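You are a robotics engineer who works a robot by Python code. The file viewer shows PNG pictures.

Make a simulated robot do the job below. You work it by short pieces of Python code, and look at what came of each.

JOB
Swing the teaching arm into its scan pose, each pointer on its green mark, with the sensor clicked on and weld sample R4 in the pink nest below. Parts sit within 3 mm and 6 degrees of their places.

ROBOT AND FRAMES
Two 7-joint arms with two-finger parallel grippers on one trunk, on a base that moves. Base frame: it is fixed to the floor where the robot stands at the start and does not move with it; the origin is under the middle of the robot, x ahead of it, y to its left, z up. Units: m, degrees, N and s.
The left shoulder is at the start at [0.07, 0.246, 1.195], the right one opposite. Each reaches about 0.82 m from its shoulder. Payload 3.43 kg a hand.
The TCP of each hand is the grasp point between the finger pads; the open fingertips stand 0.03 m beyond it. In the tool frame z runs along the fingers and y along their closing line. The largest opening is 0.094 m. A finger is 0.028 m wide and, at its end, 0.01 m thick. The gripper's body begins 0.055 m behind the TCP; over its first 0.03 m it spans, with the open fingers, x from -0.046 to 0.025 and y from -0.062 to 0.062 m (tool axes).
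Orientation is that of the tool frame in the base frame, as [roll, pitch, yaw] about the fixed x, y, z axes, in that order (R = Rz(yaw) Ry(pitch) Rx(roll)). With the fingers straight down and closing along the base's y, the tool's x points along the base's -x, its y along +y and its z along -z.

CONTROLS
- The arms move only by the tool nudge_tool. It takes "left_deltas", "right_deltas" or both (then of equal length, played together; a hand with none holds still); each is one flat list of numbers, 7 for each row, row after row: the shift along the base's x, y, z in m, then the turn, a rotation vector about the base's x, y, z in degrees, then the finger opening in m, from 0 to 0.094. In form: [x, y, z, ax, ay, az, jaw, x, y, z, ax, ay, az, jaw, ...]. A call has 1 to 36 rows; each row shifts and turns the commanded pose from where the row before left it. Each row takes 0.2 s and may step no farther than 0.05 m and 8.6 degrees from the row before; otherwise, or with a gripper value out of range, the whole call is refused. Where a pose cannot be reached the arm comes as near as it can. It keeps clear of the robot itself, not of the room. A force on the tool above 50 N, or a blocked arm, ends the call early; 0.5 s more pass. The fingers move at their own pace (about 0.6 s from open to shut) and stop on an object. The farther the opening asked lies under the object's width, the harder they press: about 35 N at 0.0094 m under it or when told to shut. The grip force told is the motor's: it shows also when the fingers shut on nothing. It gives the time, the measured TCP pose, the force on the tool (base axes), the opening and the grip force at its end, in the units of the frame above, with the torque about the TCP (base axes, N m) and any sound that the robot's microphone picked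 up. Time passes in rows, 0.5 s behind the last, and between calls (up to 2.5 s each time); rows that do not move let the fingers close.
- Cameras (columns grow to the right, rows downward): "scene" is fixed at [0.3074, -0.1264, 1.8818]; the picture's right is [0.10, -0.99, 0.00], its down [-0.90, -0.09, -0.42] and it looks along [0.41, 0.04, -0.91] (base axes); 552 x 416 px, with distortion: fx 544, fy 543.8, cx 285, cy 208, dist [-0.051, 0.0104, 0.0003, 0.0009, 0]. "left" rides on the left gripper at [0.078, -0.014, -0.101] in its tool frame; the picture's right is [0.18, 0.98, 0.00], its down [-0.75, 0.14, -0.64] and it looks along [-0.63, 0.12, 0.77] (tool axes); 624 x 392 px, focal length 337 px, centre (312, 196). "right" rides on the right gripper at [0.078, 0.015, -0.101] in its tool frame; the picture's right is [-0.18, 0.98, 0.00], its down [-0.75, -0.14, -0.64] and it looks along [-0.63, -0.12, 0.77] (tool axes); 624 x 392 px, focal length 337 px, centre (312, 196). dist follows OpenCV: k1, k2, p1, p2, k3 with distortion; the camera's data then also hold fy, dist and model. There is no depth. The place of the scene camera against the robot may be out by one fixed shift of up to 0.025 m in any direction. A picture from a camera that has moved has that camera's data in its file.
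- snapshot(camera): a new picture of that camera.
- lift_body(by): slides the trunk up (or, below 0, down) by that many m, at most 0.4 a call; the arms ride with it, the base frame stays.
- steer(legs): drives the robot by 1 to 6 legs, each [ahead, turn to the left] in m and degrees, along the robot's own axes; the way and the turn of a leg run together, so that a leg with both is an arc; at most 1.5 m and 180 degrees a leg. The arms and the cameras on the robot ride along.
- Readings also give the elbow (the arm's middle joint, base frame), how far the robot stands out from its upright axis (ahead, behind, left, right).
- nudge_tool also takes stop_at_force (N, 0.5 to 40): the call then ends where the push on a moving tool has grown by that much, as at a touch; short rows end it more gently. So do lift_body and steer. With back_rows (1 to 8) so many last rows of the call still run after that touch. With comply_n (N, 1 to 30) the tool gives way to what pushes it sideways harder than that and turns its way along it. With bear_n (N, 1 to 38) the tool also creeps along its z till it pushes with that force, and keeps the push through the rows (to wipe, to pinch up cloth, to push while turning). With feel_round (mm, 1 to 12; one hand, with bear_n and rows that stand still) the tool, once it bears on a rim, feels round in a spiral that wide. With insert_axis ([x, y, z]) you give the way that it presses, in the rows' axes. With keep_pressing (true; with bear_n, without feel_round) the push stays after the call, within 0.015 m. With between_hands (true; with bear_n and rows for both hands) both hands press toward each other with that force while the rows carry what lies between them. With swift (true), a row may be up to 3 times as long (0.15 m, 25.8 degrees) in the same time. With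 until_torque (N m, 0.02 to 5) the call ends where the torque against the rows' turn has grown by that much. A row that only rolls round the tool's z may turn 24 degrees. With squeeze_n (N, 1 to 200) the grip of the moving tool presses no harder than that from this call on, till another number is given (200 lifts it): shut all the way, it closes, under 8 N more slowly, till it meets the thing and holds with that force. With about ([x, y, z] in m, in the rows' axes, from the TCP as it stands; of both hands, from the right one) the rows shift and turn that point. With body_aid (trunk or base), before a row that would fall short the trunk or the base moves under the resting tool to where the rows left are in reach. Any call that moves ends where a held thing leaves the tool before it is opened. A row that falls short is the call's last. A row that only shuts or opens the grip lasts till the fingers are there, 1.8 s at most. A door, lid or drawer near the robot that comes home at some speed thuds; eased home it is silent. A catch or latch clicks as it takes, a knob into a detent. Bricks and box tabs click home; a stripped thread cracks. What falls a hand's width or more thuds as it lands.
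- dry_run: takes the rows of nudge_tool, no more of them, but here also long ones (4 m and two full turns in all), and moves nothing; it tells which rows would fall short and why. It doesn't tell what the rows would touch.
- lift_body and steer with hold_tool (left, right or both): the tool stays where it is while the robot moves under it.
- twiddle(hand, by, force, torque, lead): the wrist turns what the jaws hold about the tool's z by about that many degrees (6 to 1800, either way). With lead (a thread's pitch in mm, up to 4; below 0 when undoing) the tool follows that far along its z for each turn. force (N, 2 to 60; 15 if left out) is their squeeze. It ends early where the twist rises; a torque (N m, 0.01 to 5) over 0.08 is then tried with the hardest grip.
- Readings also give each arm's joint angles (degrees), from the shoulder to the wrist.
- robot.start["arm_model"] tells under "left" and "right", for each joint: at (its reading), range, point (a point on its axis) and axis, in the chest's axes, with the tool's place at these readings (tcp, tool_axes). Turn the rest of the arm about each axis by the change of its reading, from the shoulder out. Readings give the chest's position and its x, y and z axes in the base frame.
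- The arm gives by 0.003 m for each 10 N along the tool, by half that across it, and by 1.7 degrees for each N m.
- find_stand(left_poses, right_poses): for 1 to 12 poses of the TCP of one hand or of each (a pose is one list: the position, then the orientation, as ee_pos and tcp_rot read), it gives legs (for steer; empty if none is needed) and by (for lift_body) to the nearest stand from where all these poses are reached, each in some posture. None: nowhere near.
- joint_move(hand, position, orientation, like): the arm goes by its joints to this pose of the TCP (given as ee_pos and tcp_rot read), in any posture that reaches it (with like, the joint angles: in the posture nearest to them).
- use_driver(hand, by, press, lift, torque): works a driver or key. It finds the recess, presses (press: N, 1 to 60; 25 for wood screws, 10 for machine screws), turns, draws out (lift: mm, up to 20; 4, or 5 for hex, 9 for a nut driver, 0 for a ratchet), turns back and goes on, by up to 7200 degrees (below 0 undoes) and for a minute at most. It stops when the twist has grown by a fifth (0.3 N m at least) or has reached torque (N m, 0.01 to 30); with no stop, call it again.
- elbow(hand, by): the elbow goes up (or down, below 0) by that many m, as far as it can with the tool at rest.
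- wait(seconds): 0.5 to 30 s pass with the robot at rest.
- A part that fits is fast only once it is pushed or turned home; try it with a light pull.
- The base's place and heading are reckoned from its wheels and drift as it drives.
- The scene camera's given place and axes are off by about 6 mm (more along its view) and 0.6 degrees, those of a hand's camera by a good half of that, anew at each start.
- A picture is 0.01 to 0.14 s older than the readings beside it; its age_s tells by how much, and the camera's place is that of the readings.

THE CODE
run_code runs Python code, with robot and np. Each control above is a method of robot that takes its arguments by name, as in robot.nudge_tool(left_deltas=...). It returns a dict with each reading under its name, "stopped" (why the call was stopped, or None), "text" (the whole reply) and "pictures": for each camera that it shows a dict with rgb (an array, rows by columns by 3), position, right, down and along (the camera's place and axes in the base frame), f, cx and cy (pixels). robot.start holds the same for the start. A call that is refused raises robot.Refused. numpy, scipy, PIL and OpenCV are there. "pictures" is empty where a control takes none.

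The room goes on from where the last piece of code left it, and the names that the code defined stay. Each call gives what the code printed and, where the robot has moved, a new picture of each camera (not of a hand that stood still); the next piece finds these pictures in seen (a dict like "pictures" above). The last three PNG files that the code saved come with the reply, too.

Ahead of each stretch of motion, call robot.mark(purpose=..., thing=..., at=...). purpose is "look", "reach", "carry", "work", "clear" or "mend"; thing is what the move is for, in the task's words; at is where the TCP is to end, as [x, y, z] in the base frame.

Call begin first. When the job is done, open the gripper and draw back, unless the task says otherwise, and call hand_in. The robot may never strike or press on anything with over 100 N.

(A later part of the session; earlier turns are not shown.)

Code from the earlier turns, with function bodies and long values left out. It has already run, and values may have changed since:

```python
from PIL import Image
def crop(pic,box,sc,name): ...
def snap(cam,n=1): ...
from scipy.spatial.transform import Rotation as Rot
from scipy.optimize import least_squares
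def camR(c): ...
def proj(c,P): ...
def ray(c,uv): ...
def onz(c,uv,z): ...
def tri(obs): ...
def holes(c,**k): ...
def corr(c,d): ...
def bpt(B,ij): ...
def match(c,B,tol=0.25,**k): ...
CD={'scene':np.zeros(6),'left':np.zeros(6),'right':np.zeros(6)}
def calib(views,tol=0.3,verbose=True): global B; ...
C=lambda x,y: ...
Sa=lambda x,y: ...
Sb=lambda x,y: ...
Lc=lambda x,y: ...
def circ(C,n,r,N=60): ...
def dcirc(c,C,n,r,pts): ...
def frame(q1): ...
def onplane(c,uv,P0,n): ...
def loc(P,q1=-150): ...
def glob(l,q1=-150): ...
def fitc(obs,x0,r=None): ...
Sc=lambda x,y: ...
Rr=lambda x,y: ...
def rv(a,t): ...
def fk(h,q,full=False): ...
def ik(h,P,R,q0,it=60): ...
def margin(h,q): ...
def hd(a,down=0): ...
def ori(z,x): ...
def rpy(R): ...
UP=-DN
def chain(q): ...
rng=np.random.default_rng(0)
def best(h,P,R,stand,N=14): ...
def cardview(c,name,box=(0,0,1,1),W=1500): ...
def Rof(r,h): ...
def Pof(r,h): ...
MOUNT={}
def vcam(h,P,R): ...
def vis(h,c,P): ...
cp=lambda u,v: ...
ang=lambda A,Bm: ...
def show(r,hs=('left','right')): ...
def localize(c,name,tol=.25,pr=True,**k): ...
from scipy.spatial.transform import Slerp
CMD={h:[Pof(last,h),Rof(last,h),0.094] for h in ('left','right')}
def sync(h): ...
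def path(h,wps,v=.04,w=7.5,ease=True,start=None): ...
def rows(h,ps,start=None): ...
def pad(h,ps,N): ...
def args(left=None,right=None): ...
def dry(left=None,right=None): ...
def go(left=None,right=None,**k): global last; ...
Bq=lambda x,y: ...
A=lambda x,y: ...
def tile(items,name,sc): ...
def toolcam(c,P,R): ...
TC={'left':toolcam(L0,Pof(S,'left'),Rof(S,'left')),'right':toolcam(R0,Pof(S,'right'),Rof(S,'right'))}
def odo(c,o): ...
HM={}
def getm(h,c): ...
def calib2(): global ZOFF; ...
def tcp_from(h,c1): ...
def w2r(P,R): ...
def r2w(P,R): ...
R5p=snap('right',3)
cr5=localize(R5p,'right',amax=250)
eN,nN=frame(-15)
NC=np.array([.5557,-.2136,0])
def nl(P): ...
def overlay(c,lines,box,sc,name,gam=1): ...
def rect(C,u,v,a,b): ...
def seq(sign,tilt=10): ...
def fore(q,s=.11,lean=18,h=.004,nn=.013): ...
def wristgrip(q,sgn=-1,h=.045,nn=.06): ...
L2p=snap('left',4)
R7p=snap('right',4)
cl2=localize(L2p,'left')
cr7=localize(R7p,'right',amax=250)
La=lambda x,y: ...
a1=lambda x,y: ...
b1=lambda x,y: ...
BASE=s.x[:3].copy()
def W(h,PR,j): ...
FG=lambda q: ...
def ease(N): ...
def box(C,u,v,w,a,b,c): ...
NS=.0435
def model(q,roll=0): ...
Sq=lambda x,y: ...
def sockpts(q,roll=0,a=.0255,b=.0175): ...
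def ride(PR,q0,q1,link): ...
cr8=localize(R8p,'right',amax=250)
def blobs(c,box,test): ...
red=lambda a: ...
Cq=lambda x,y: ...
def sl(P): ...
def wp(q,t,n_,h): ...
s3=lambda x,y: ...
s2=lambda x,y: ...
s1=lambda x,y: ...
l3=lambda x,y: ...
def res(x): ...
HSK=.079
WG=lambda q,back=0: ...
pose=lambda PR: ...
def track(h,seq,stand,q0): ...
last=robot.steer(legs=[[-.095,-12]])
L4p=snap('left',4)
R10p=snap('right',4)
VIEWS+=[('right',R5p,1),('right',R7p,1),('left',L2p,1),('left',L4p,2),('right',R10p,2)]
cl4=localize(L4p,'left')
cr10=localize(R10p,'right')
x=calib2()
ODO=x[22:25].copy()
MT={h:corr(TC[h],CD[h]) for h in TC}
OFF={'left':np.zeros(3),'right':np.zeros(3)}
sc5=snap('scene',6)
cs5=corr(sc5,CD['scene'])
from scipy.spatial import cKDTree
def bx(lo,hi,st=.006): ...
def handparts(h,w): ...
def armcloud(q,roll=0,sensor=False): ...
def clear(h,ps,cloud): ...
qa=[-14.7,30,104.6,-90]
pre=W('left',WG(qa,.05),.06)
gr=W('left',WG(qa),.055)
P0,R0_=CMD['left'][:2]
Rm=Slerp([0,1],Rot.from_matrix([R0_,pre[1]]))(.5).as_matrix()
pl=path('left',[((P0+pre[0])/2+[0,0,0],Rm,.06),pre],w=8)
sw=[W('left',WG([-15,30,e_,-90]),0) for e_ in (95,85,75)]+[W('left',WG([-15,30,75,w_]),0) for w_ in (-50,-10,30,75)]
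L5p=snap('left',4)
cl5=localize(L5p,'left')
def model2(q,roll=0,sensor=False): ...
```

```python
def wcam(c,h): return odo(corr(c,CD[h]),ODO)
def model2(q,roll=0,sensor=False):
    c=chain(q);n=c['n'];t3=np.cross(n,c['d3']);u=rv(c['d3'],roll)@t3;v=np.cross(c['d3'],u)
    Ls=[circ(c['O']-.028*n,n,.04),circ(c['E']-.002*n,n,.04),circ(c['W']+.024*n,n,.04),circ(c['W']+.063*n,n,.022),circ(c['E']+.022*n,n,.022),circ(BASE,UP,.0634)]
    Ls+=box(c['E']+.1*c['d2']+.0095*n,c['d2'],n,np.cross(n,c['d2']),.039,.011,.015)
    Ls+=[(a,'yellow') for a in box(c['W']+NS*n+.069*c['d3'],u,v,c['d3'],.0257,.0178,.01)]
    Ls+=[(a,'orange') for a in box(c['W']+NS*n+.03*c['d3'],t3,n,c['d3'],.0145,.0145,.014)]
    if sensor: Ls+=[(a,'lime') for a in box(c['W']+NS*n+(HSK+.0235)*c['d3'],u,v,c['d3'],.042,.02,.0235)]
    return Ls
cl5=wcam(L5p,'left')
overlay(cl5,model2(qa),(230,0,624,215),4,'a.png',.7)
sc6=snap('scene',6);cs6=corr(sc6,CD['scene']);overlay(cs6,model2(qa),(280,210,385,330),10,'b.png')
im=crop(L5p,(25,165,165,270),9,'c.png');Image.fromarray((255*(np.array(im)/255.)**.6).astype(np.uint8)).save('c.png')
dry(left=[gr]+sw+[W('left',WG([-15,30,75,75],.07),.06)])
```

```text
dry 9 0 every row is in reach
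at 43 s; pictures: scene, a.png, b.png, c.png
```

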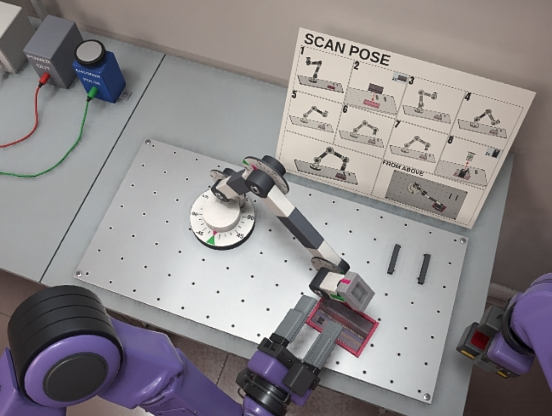

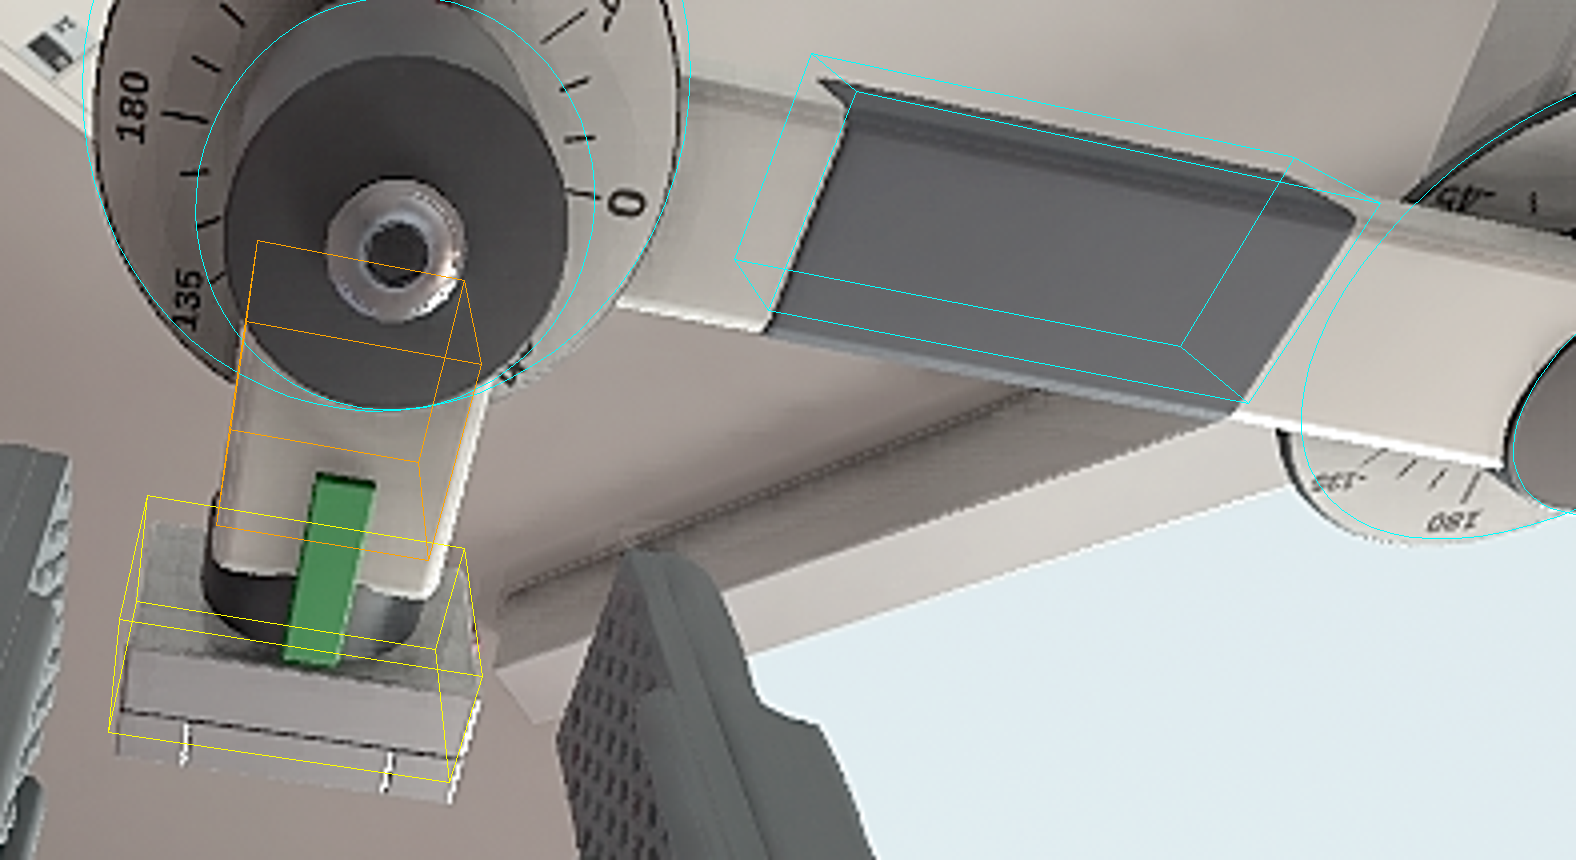

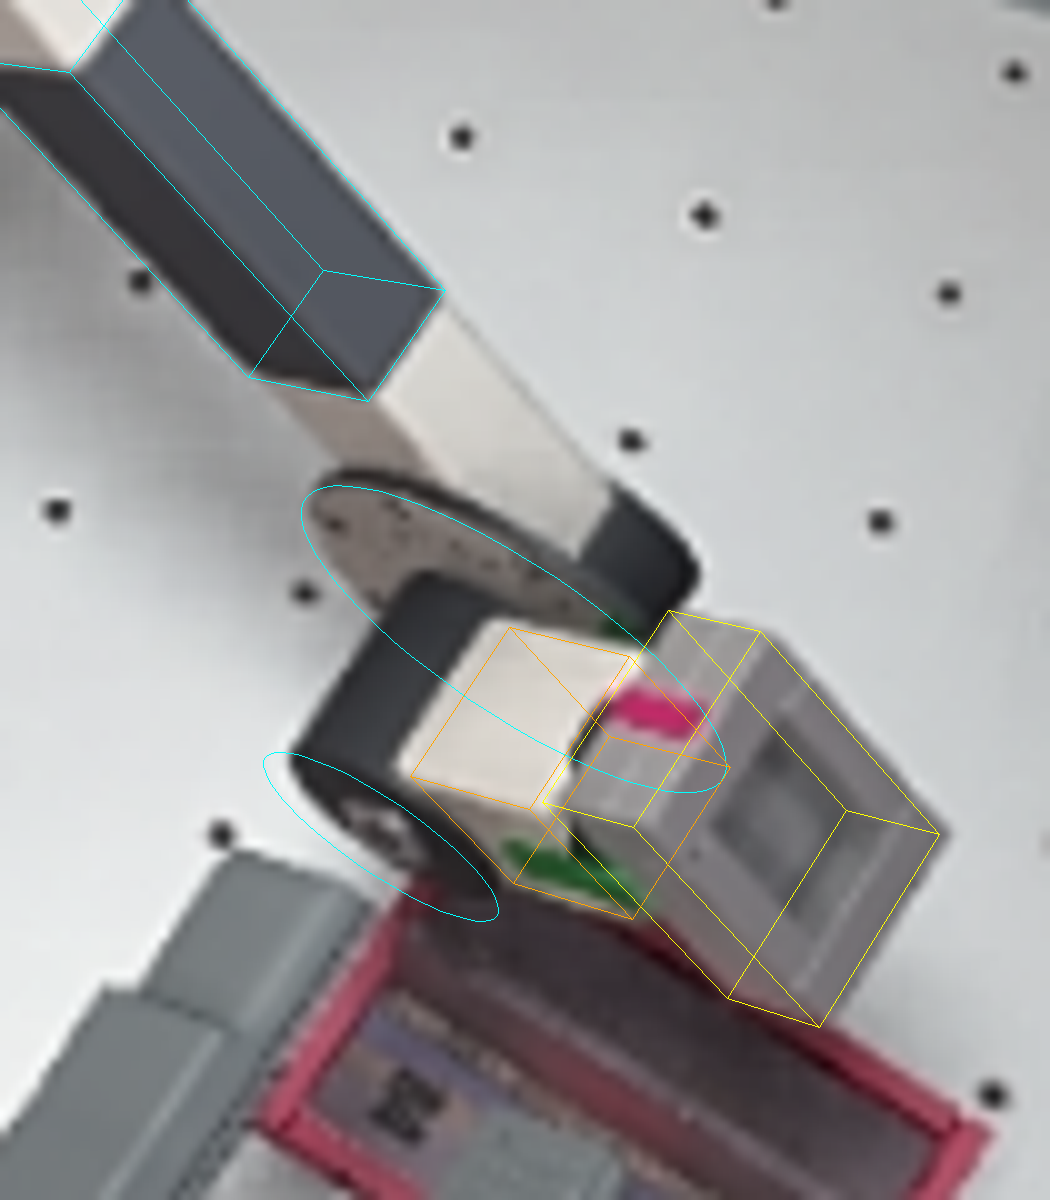

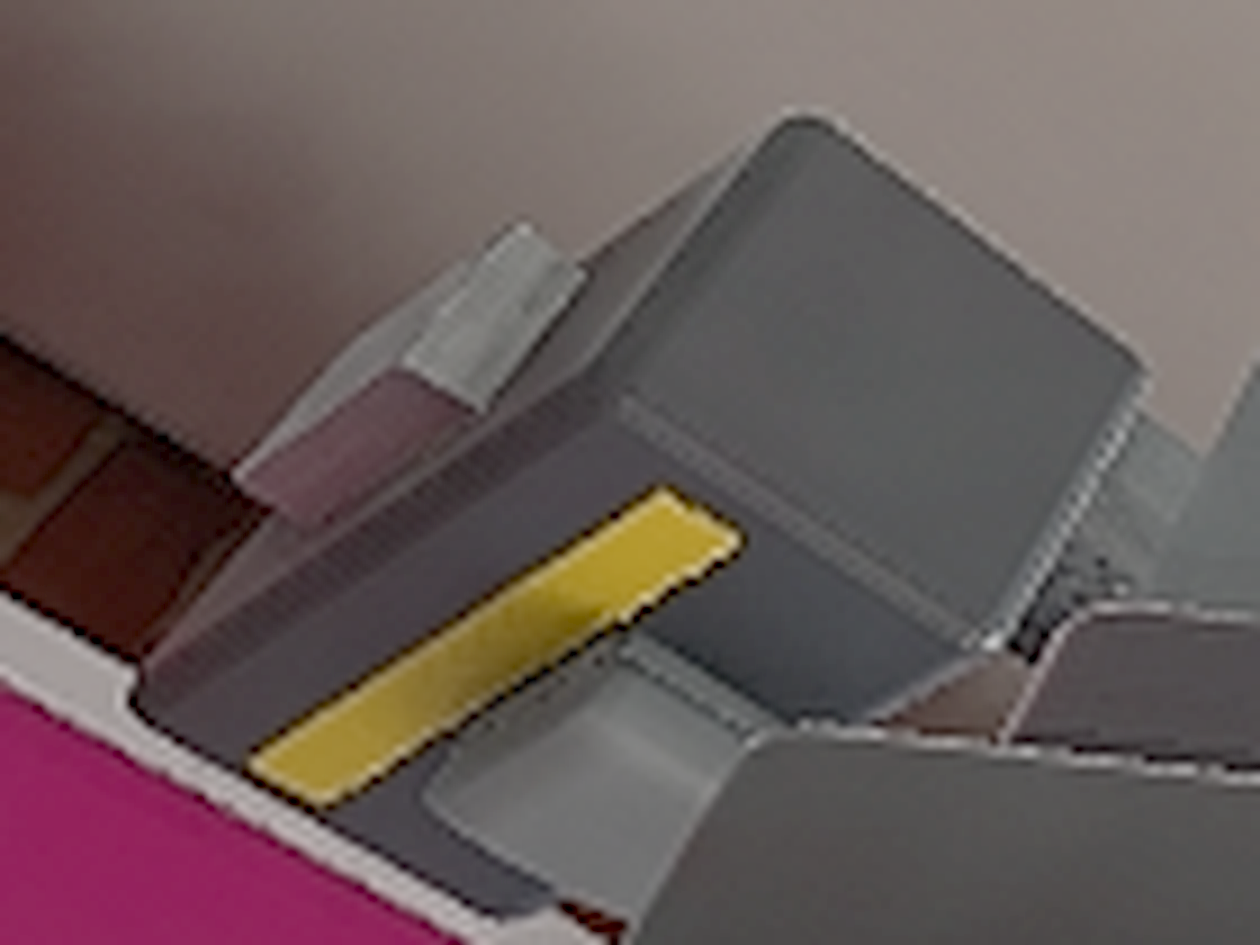

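```python
l5=lambda x,y:(230+x/4,y/4);s6=lambda x,y:(280+x/10,210+y/10);s5=lambda x,y:(185+x/7,145+y/7)
def fp(q,s_,n_,h):
    c=chain(q);up=np.cross(c['n'],c['d2']);up*=np.sign(up[2]);return c['E']+s_*c['d2']+n_*c['n']+h*up
def shift(c,d): o=dict(c);o['position']=c['position']+d;return o
def res(x):
    q=[x[0],x[1],x[2],x[3]];c=shift(cl5,x[4:7]);ns,hs,hb,nh=x[7:11];a,b=.0257,.0178
    r=[proj(c,wp(q,0,nh,0))[0]-l5(396,232),proj(c,wp(q,a,ns+b,hb))[0]-l5(128,650),proj(c,wp(q,-a,ns+b,hb))[0]-l5(480,700),proj(c,wp(q,a,ns+b,hs))[0]-l5(115,752),proj(c,wp(q,-a,ns+b,hs))[0]-l5(452,803),
       proj(c,wp(q,a,ns-b,hb))[0]-l5(152,523),
       proj(c,fp(q,.1385,.0205,.015))[0]-l5(766,332),proj(c,fp(q,.0615,.0205,.015))[0]-l5(1232,414),proj(c,fp(q,.1385,.0205,-.015))[0]-l5(850,110),proj(c,fp(q,.0615,.0205,-.015))[0]-l5(1358,218)]
    r=[v/1. for v in r]
    r+=[v/.35 for v in (proj(cs6,wp(q,-a,ns-b,hs))[0]-s6(770,628),proj(cs6,wp(q,a,ns-b,hs))[0]-s6(952,832),proj(cs6,wp(q,a,ns+b,hs))[0]-s6(828,1022),proj(cs6,wp(q,-a,ns+b,hs))[0]-s6(648,822),
       proj(cs6,fp(q,.1385,-.0015,.015))[0]-s6(443,292),proj(cs6,fp(q,.1385,.0205,.015))[0]-s6(372,395),proj(cs5,fp(q,.0615,-.0015,.015))[0]-s5(773,433),proj(cs5,fp(q,.0615,.0205,.015))[0]-s5(718,508),proj(cs6,wp(q,0,nh,0))[0]-s6(382,828))]
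    return np.r_[np.concatenate(r),x[4:7]/.002,(x[7:11]-[.0435,.079,.059,.062])/.001]
s=least_squares(res,[-15,30,105,-90,0,0,0,.0435,.079,.059,.062],x_scale='jac');print(s.x,s.fun.round(1))
# sensor in the right hand
Rq=lambda x,y:(235+x/6,y/6)
cT=MT['right'];wins=[]
for p in blobs(R10p,(250,60,370,245),lambda a:(a[...,0]-a[...,1]>18)&(a[...,0]>1.6*a[...,1])):
    P=onz(cT,p,.007);print(len(p),P.min(0),P.max(0))
c5=lambda x,y:(25+x/9,165+y/9);Pr,Rr_=r2w(Pof(last,'right'),Rof(last,'right'));cc=toolcam(shift(cl5,s.x[4:7]),Pr,Rr_)
for nme,px in (('plug tip a',(522,224)),('plug tip b',(402,365)),('plug tip c',(232,475)),('plug root a',(585,268)),('plug root b',(482,412)),('plug root c',(312,532))):
    print(nme,[onz(cc,c5(*px),z)[0].round(4).tolist() for z in ((.061,.062) if 'tip' in nme else (.054,.055))])
im=crop(R10p,(220,0,400,250),5,'a.png');Image.fromarray((255*(np.array(im)/255.)**.55).astype(np.uint8)).save('a.png')
```

```text
[-14.6431  30.0943 104.5717 -90.7184  -0.0002   0.0017  -0.0025   0.0431   0.0812   0.0616   0.0615] [-1.   1.7 -0.6 -0.9  0.2 -0.6  0.2  0.3 -0.5 -1.1  0.1 -0.3 -0.2 -1.4  0.4  0.6  0.4  0.4  1.1  0.6 -0.2 -0.1 -0.3 -0.3  0.8  0.7 -1.5  0.6  0.6 -0.9 -0.9
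  1.4  0.7 -1.7 -0.5  0.   1.5  0.5 -0.1  0.8 -1.2 -0.4  2.2  2.6 -0.5]
4578 [ 0.0157 -0.0129  0.007 ] [0.0397 0.0132 0.007 ]
1392 [-0.0329 -0.0042  0.007 ] [-0.0088  0.0133  0.007 ]
108 [-0.0463  0.0078  0.007 ] [-0.0372  0.0175  0.007 ]
plug tip a [[-0.0365, 0.0122, 0.061], [-0.0434, 0.0175, 0.062]]
plug tip b [[-0.0357, 0.03, 0.061], [-0.0426, 0.0348, 0.062]]
plug tip c [[-0.0031, 0.0256, 0.061], [-0.0108, 0.0306, 0.062]]
plug root a [[-0.0313, 0.0082, 0.054], [-0.0372, 0.0127, 0.055]]
plug root b [[-0.0356, 0.0295, 0.054], [-0.0414, 0.0336, 0.055]]
plug root c [[-0.0086, 0.0298, 0.054], [-0.015, 0.0339, 0.055]]
at 43 s; pictures: a.png
```

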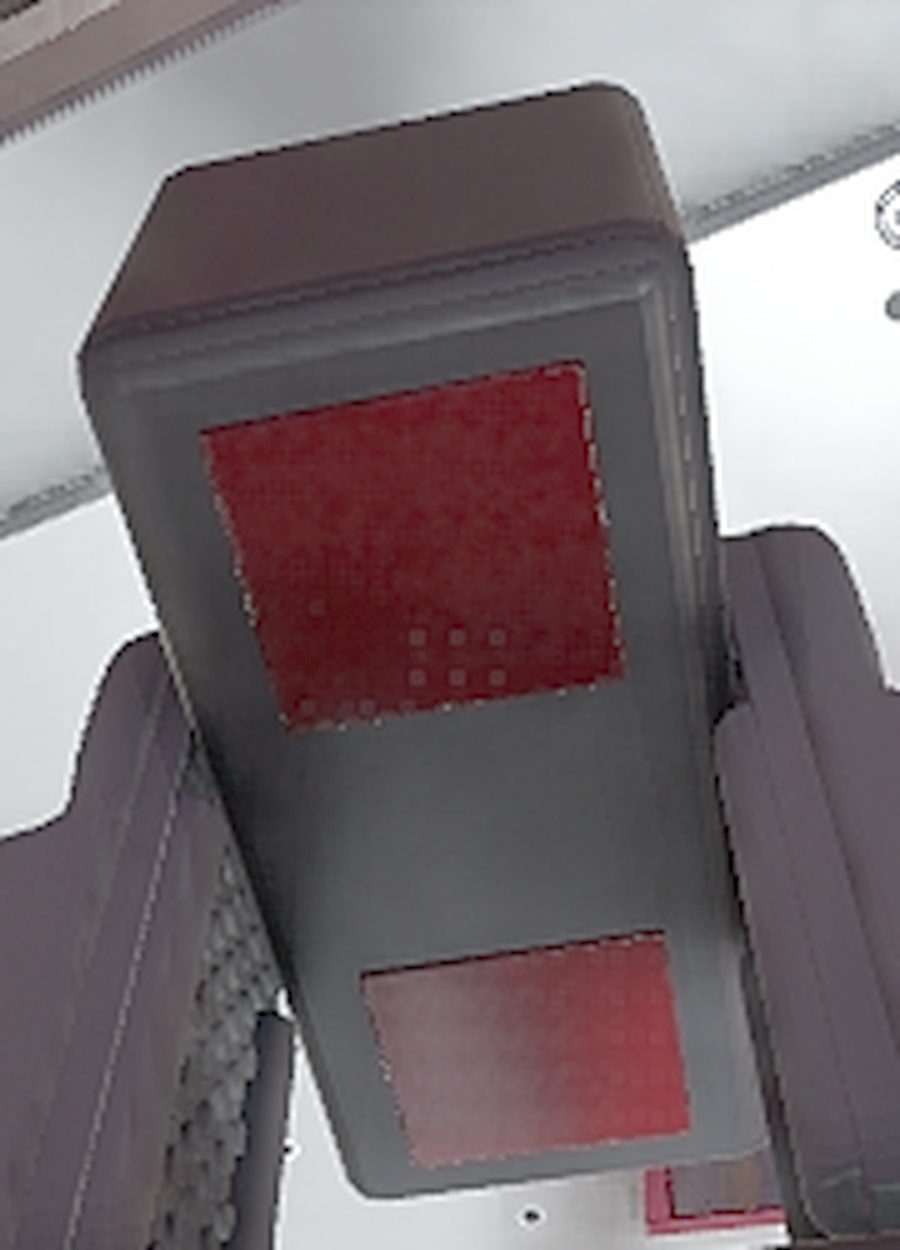

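```python
qa=[-14.65,30.1,104.6,-90.4];OFF['left']=np.array([-.0002,.0016,-.0023]);HSK=.0815;NS=.0433
wpx=np.array([Cq(231,254),Cq(541,194),Cq(583,479),Cq(300,534),Cq(358,768),Cq(622,722),Cq(654,928),Cq(408,968)])
WIN=sl(onz(cr8,wpx,.928));print(WIN)
WG=lambda q,back=0:wristgrip(q,-1,.035,.065+back)
gr=W('left',WG(qa),.05)
go(left=path('left',[gr],v=.02)+[gr,(gr[0],gr[1],0.)])
```

```text
[[ 0.0362 -0.0126  0.928 ]
 [ 0.036   0.0131  0.928 ]
 [ 0.0123  0.013   0.928 ]
 [ 0.012  -0.0127  0.928 ]
 [-0.0119 -0.0127  0.928 ]
 [-0.0118  0.0132  0.928 ]
 [-0.0356  0.0133  0.928 ]
 [-0.0358 -0.0127  0.928 ]]
left err [-0.0008 -0.0011  0.0024] [ 0.47 -0.18 -0.06]
t 44.6 stopped None base [0.0405, 0.0137, -19.8] chest [0.0399, 0.014, 1.1933]
left [0.5456, -0.1879, 1.0563] [90.1, 45.2, 61.2] F [-0.5, 0.0, 0.4] T [-0.13, -0.15, 0.2] w 0.0334 35.4 q [125.5, -8.9, 36.4, 112.9, -130.9, -99.5, 137.9]
["left joints allow a turn about the tool's z of: [30.0, -80.0]"]
at 45 s; pictures: scene, left
```

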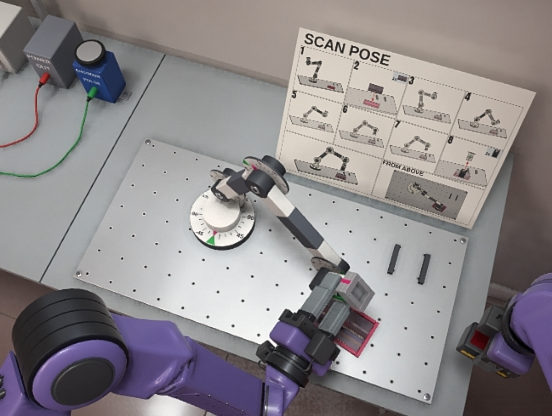

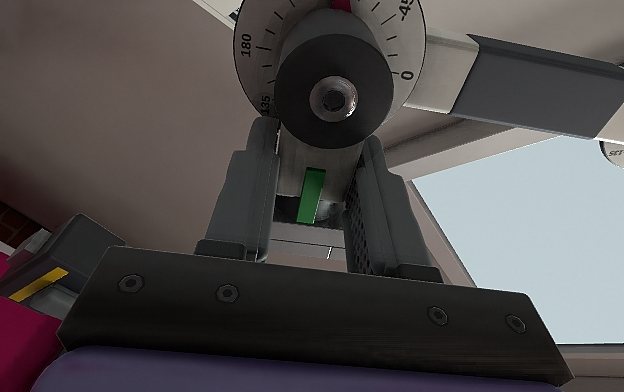

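```python
L6p=snap('left',4)
qb=[-15,30,74.4,-90]
pl=[W('left',WG(np.array(qa)*(1-f)+f*np.array(qb)),0.) for f in ease(12)]
c=chain([-15,30,75,-90]);Ri=ori(-c['d3'],c['e'])
wait_=W('right',(np.array([.512,-.345,1.28]),Ri),0.)
pr=path('right',[wait_],v=.022)
dry(left=pl,right=pr);print(clear('right',pr,armcloud([-15,30,75,-90])))
robot.mark(purpose='work',thing='teaching arm',at=pl[-1][0].tolist())
go(left=pl+[pl[-1]]*2,right=pr)
sc7=snap('scene',6);cs7=corr(sc7,CD['scene']);overlay(cs7,model2([-15,30,75,-90]),(230,140,430,370),6,'a.png')
```

```text
dry 12 11 every row is in reach
{'fing': 0.0885, 'zmin': 1.0582, 'body': 0.0991, 'cam': 0.1902}
left err [ 0.0027 -0.0006 -0.0023] [0.08 0.79 0.06]
right err [-0.0013  0.0008  0.0005] [ 0.13 -0.18  0.04]
t 48.3 stopped None base [0.0405, 0.0137, -19.8] chest [0.0393, 0.0148, 1.1941]
left [0.5305, -0.2172, 1.1516] [93.0, 75.9, 63.8] F [-0.2, 1.0, -10.7] T [-0.05, 0.32, 0.1] w 0.0334 34.4 q [131.6, 1.3, 51.4, 114.6, -127.3, -93.7, 148.4]
right [0.505, -0.348, 1.2805] [-179.9, 15.2, -119.1] F [0.6, -0.9, -0.9] T [0.0, -0.01, 0.01] w 0.0415 34.6 q [132.1, 32.9, 68.3, 67.7, -8.3, -117.4, -6.6]
["left joints allow a turn about the tool's z of: [70.0, -70.0]", "right joints allow a turn about the tool's z of: [220.0, -210.0]", 'heard: click, click']
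at 48 s; pictures: scene, right, left, a.png
```

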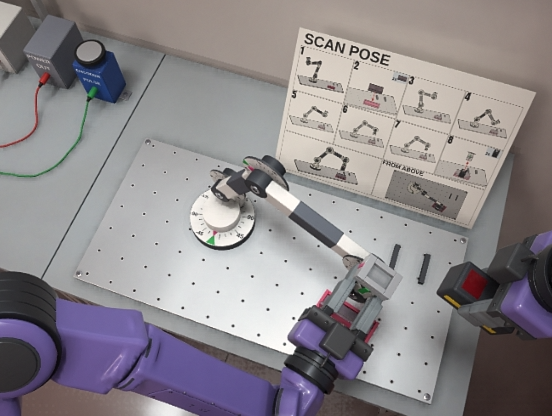

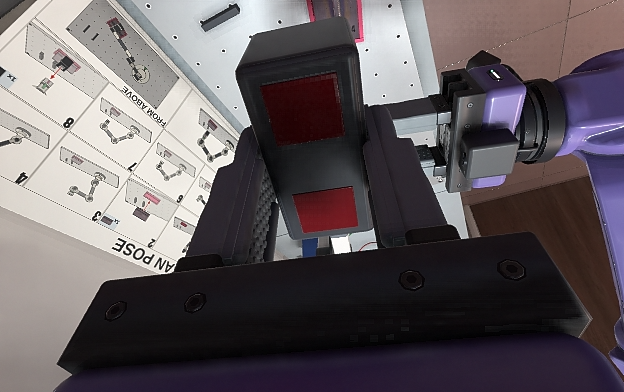

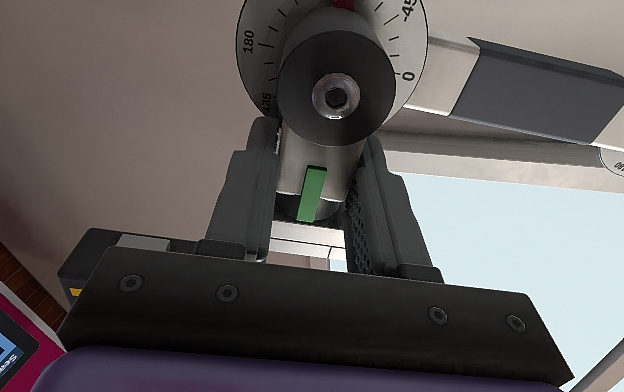

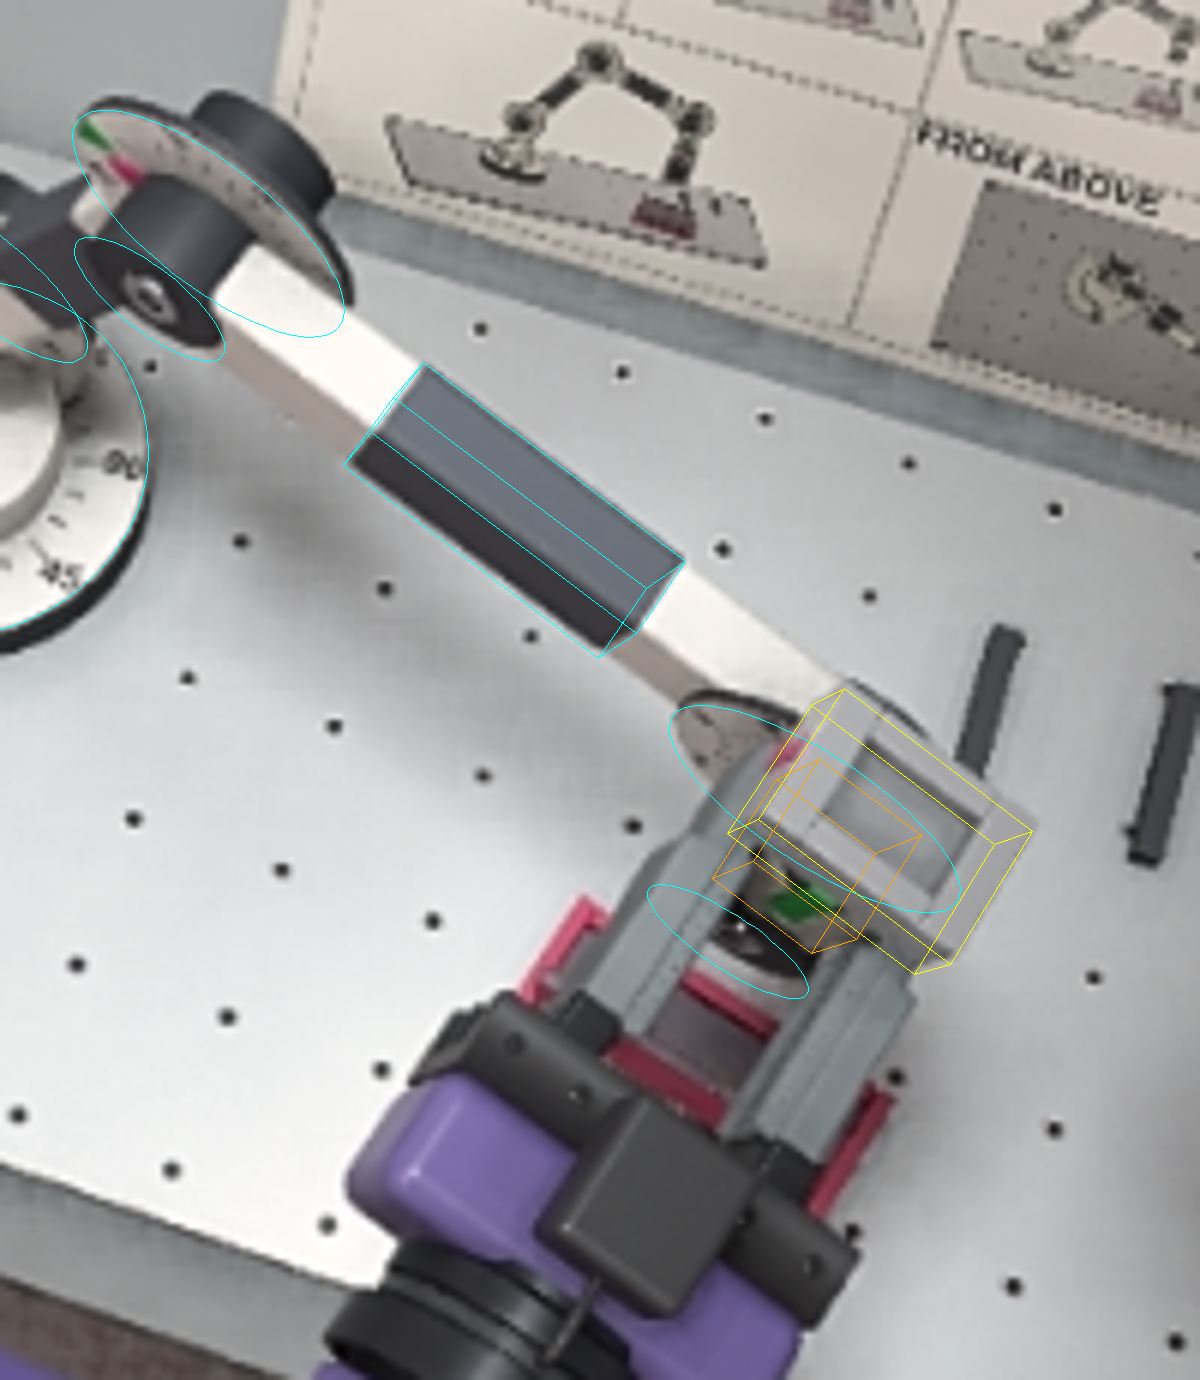

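```python
R11p=snap('right',4);cr11=localize(R11p,'right');L7p=snap('left',4)
Pt,Rt=tcp_from('right',cr11);Pw,Rw=r2w(*CMD['right'][:2]);print('R true',Pt,'cmd',Pw,'read',r2w(Pof(last,'right'),Rof(last,'right'))[0],np.degrees(Rot.from_matrix(Rt@Rw.T).as_rotvec()))
Rq=lambda x,y:(220+x/5,y/5)
wq=np.array([Rq(201,432),Rq(584,361),Rq(626,681),Rq(285,736),Rq(360,974),Rq(664,931),Rq(691,1131),Rq(414,1167)])
WM=np.array([[.036,-.013,0],[.036,.013,0],[.012,.013,0],[.012,-.013,0],[-.012,-.013,0],[-.012,.013,0],[-.036,.013,0],[-.036,-.013,0]])
s=least_squares(lambda x:np.r_[(proj(MT['right'],x[:3]+WM@Rot.from_rotvec(np.radians(x[3:])).as_matrix().T)-wq).ravel()/.3,x[3:]/.7],[0,0,.007,0,0,0],x_scale='jac');print('sensor in tool',s.x,s.fun.round(1));SIN=s.x.copy()
crop(sc7,(345,245,412,305),18,'a.png');crop(sc7,(430,250,500,320),16,'b.png')
print(np.abs(R11p['rgb'][60:240,265:355].astype(int).mean(2)-R10p['rgb'][60:240,265:355].mean(2)).mean())
im=crop(R11p,(220,0,480,250),5,'c.png');Image.fromarray((255*(np.array(im)/255.)**.55).astype(np.uint8)).save('c.png')
```

```text
right 15 rms 0.09 dpos [ 0.0042  0.0039 -0.0008] drot [ 0.02 -0.16  0.28]
R true [ 0.5087 -0.3429  1.281 ] cmd [ 0.512 -0.345  1.28 ] read [ 0.5107 -0.3443  1.2805] [ 0.0755 -0.0903 -0.1096]
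sensor in tool [ 0.0034  0.0002  0.007   0.3076 -0.4039  0.043 ] [-1.3  0.3 -0.2  0.4  1.4 -0.3  1.9 -0.5 -1.4 -0.1 -0.7 -0.3 -0.   0.5  0.4 -0.1  0.4 -0.6  0.1]
9.093251028806584
at 48 s; pictures: a.png, b.png, c.png
```

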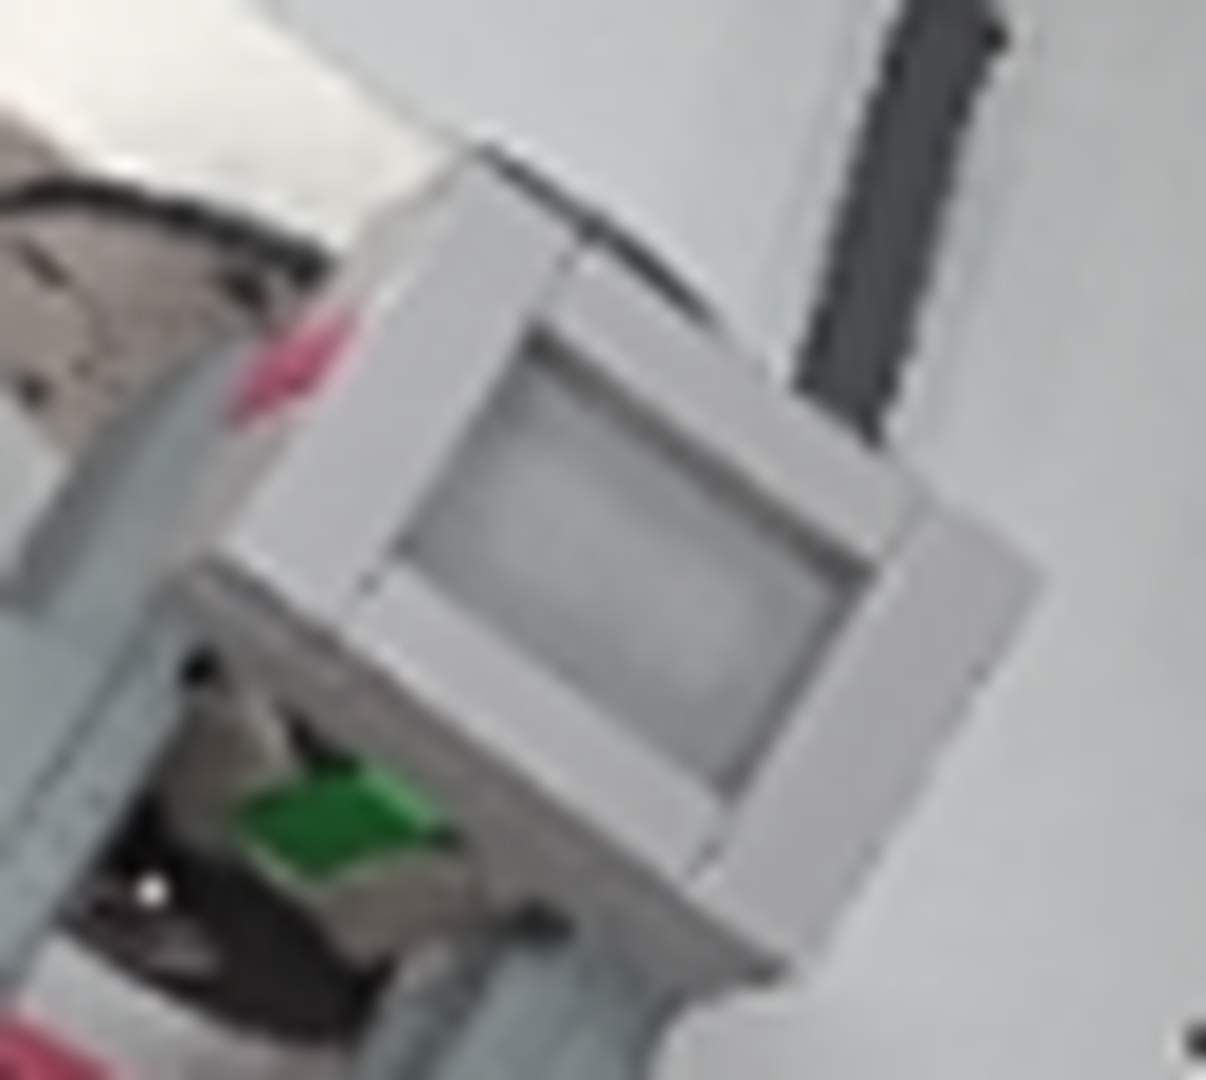

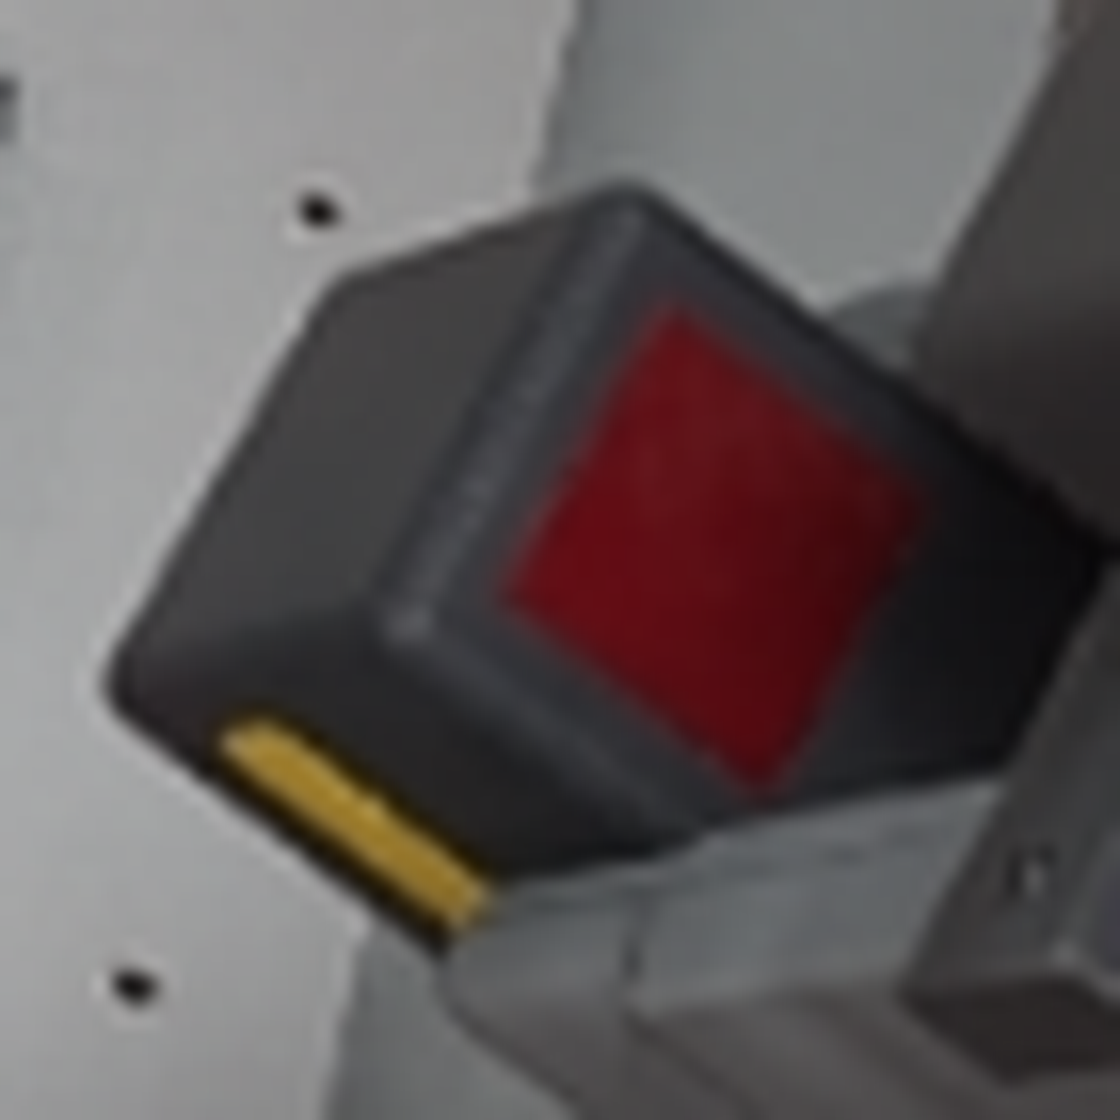

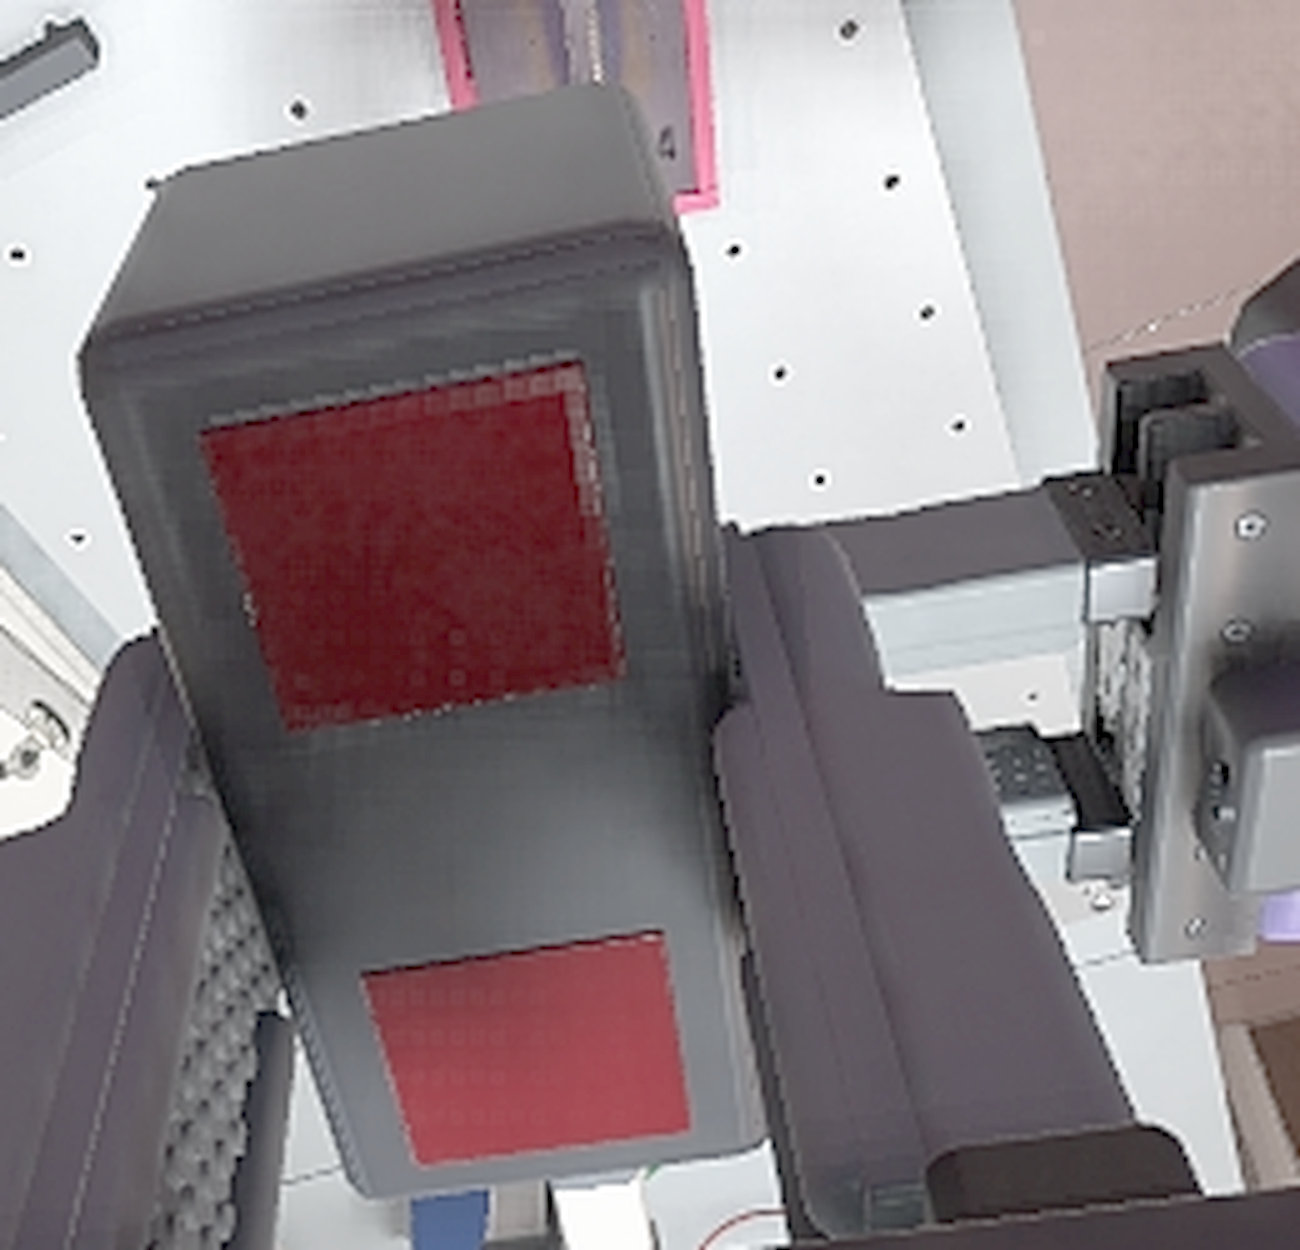

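```python
def sensorpose(Pt,Rt): return Pt+Rt@SIN[:3],Rt@Rot.from_rotvec(np.radians(SIN[3:])).as_matrix()
Ps_,Rs_=sensorpose(Pt,Rt);sb=lambda x,y:(430+x/16,250+y/16);sa=lambda x,y:(345+x/18,245+y/18)
obsw=np.array([sb(930,505),sb(762,805),sb(497,597),sb(672,295)])
print('window resid px',(proj(cs7,Ps_+WM[4:]@Rs_.T)-obsw).round(2).tolist())
dW=(onplane(cs7,obsw,Ps_,Rs_[:,2])-(Ps_+WM[4:]@Rs_.T)).mean(0);print('scene minus hand',dW)
top=np.array([sa(468,152),sa(1045,578),sa(805,975),sa(213,548)]);pk=np.array([sa(530,315),sa(882,572),sa(727,808),sa(390,555)])
s7=lambda x,y:(230+x/6,140+y/6)
sg=np.array([[-1,-1],[1,-1],[1,1],[-1,1]])
def res(x):
    q=x[:4];roll=x[4];c=chain(q);C=wp(q,0,NS,HSK);u=rv(c['d3'],roll)@(wp(q,1,0,0)-c['W']);v=rv(c['d3'],roll)@c['n']
    r=[(proj(cs7,C+sg[:,:1]*x[5]*u+sg[:,1:]*x[6]*v)-top).ravel()/.35,(proj(cs7,C+sg[:,:1]*x[7]*u+sg[:,1:]*x[8]*v)-pk).ravel()/.35]
    r+=[(proj(cs7,fp(q,.1385,-.0015,.015))[0]-s7(686,558))/.4,(proj(cs7,fp(q,.1385,.0205,.015))[0]-s7(641,627))/.4,(proj(cs7,fp(q,.0615,-.0015,.015))[0]-s7(428,364))/.4,(proj(cs7,fp(q,.0615,.0205,.015))[0]-s7(377,432))/.4]
    r+=[(x[:5]-[-15,30,75,-90.5,0])/[1,.4,.7,.7,1]]
    return np.concatenate(r)
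s=least_squares(res,[-15,30,75,-90,0,.0257,.0178,.015,.0107],x_scale='jac');print(s.x,s.fun.round(1));qc=s.x[:4];rollc=s.x[4]
SK=wp(qc,0,NS,HSK);print('socket',SK,'from L hand',r2w(Pof(last,'left'),Rof(last,'left'))[0]+OFF['left'],WG(qc)[0])
```

```text
window resid px [[-0.67, 0.28], [-0.42, 0.2], [-0.67, 0.26], [-1.09, 0.6]]
scene minus hand [ 0.0005 -0.0009 -0.0001]
[-14.7504  30.093   75.0403 -90.9523   0.2418   0.0259   0.0177   0.0154   0.0106] [-0.2 -0.1 -0.1 -0.2 -0.2  0.4  0.4 -0.4  0.9  0.2 -0.5 -0.4  1.   0.1 -0.6 -0.3  0.3 -0.1 -1.2  1.2 -0.2 -0.4 -0.4  0.5  0.2  0.2  0.1 -0.6  0.2]
socket [ 0.5474 -0.232   1.1941] from L hand [ 0.5352 -0.2117  1.1493] [ 0.5338 -0.2116  1.149 ]
at 48 s; pictures: none, as the robot has not moved
```

```python
c=chain(qc);d3=c['d3'];uS=rv(d3,rollc)@(wp(qc,1,0,0)-c['W']);RS=ori(-d3,uS)
def toolfor(h):
    Rt_=RS@Rot.from_rotvec(np.radians(SIN[3:])).as_matrix().T;return SK+h*d3-Rt_@SIN[:3],Rt_
OFF['right']=Pt+.7*dW-r2w(Pof(last,'right'),Rof(last,'right'))[0];print(OFF)
a=W('right',toolfor(.047+.0075+.028),0.);b=W('right',toolfor(.047+.0075+.006),0.)
pr=path('right',[a,b],v=.022)
robot.mark(purpose='carry',thing='sensor',at=W('right',toolfor(.047),0.)[0].tolist())
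go(right=pr+[b])
print(last['left_contact_force'])
sc8=snap('scene',6);cs8=corr(sc8,CD['scene']);R12p=snap('right',4);cr12=localize(R12p,'right');Pt,Rt=tcp_from('right',cr12);Ps_,Rs_=sensorpose(Pt,Rt)
print('sensor in socket frame',RS.T@(Ps_-SK),np.degrees(Rot.from_matrix(RS.T@Rs_).as_rotvec()))
Ls=model2(qc,rollc)+[(a_,'lime') for a_ in box(Ps_+.0235*Rs_[:,2],*Rs_.T,.042,.02,.0235)]+[((Ps_+WM[[4,5,6,7,4]]@Rs_.T),'white')]
overlay(cs8,Ls,(335,225,425,315),13,'a.png')
L8p=snap('left',4);crop(L8p,(230,190,400,290),7,'b.png')
```

```text
{'left': array([-0.0002,  0.0016, -0.0023]), 'right': array([-0.0017,  0.0008,  0.0004])}
right err [-0.0016 -0.0005  0.0005] [-0.04 -0.13 -0.01]
t 50.2 stopped None base [0.0405, 0.0137, -19.8] chest [0.0396, 0.0134, 1.1964]
right [0.5363, -0.2489, 1.2604] [179.9, 13.8, -118.6] F [0.0, 0.4, -2.1] T [-0.03, -0.02, 0.0] w 0.0415 35.0 q [129.7, 21.2, 69.5, 67.0, -10.7, -109.3, -3.0]
["right joints allow a turn about the tool's z of: [210.0, -210.0]"]
[0.9, 0.9, -9.8]
right 12 rms 0.07 dpos [0.0043 0.0035 0.0002] drot [ 0.06 -0.01  0.35]
sensor in socket frame [-0.0002  0.0012 -0.0606] [-0.0104  0.0516 -0.1062]
at 50 s; pictures: scene, right, a.png, b.png
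```

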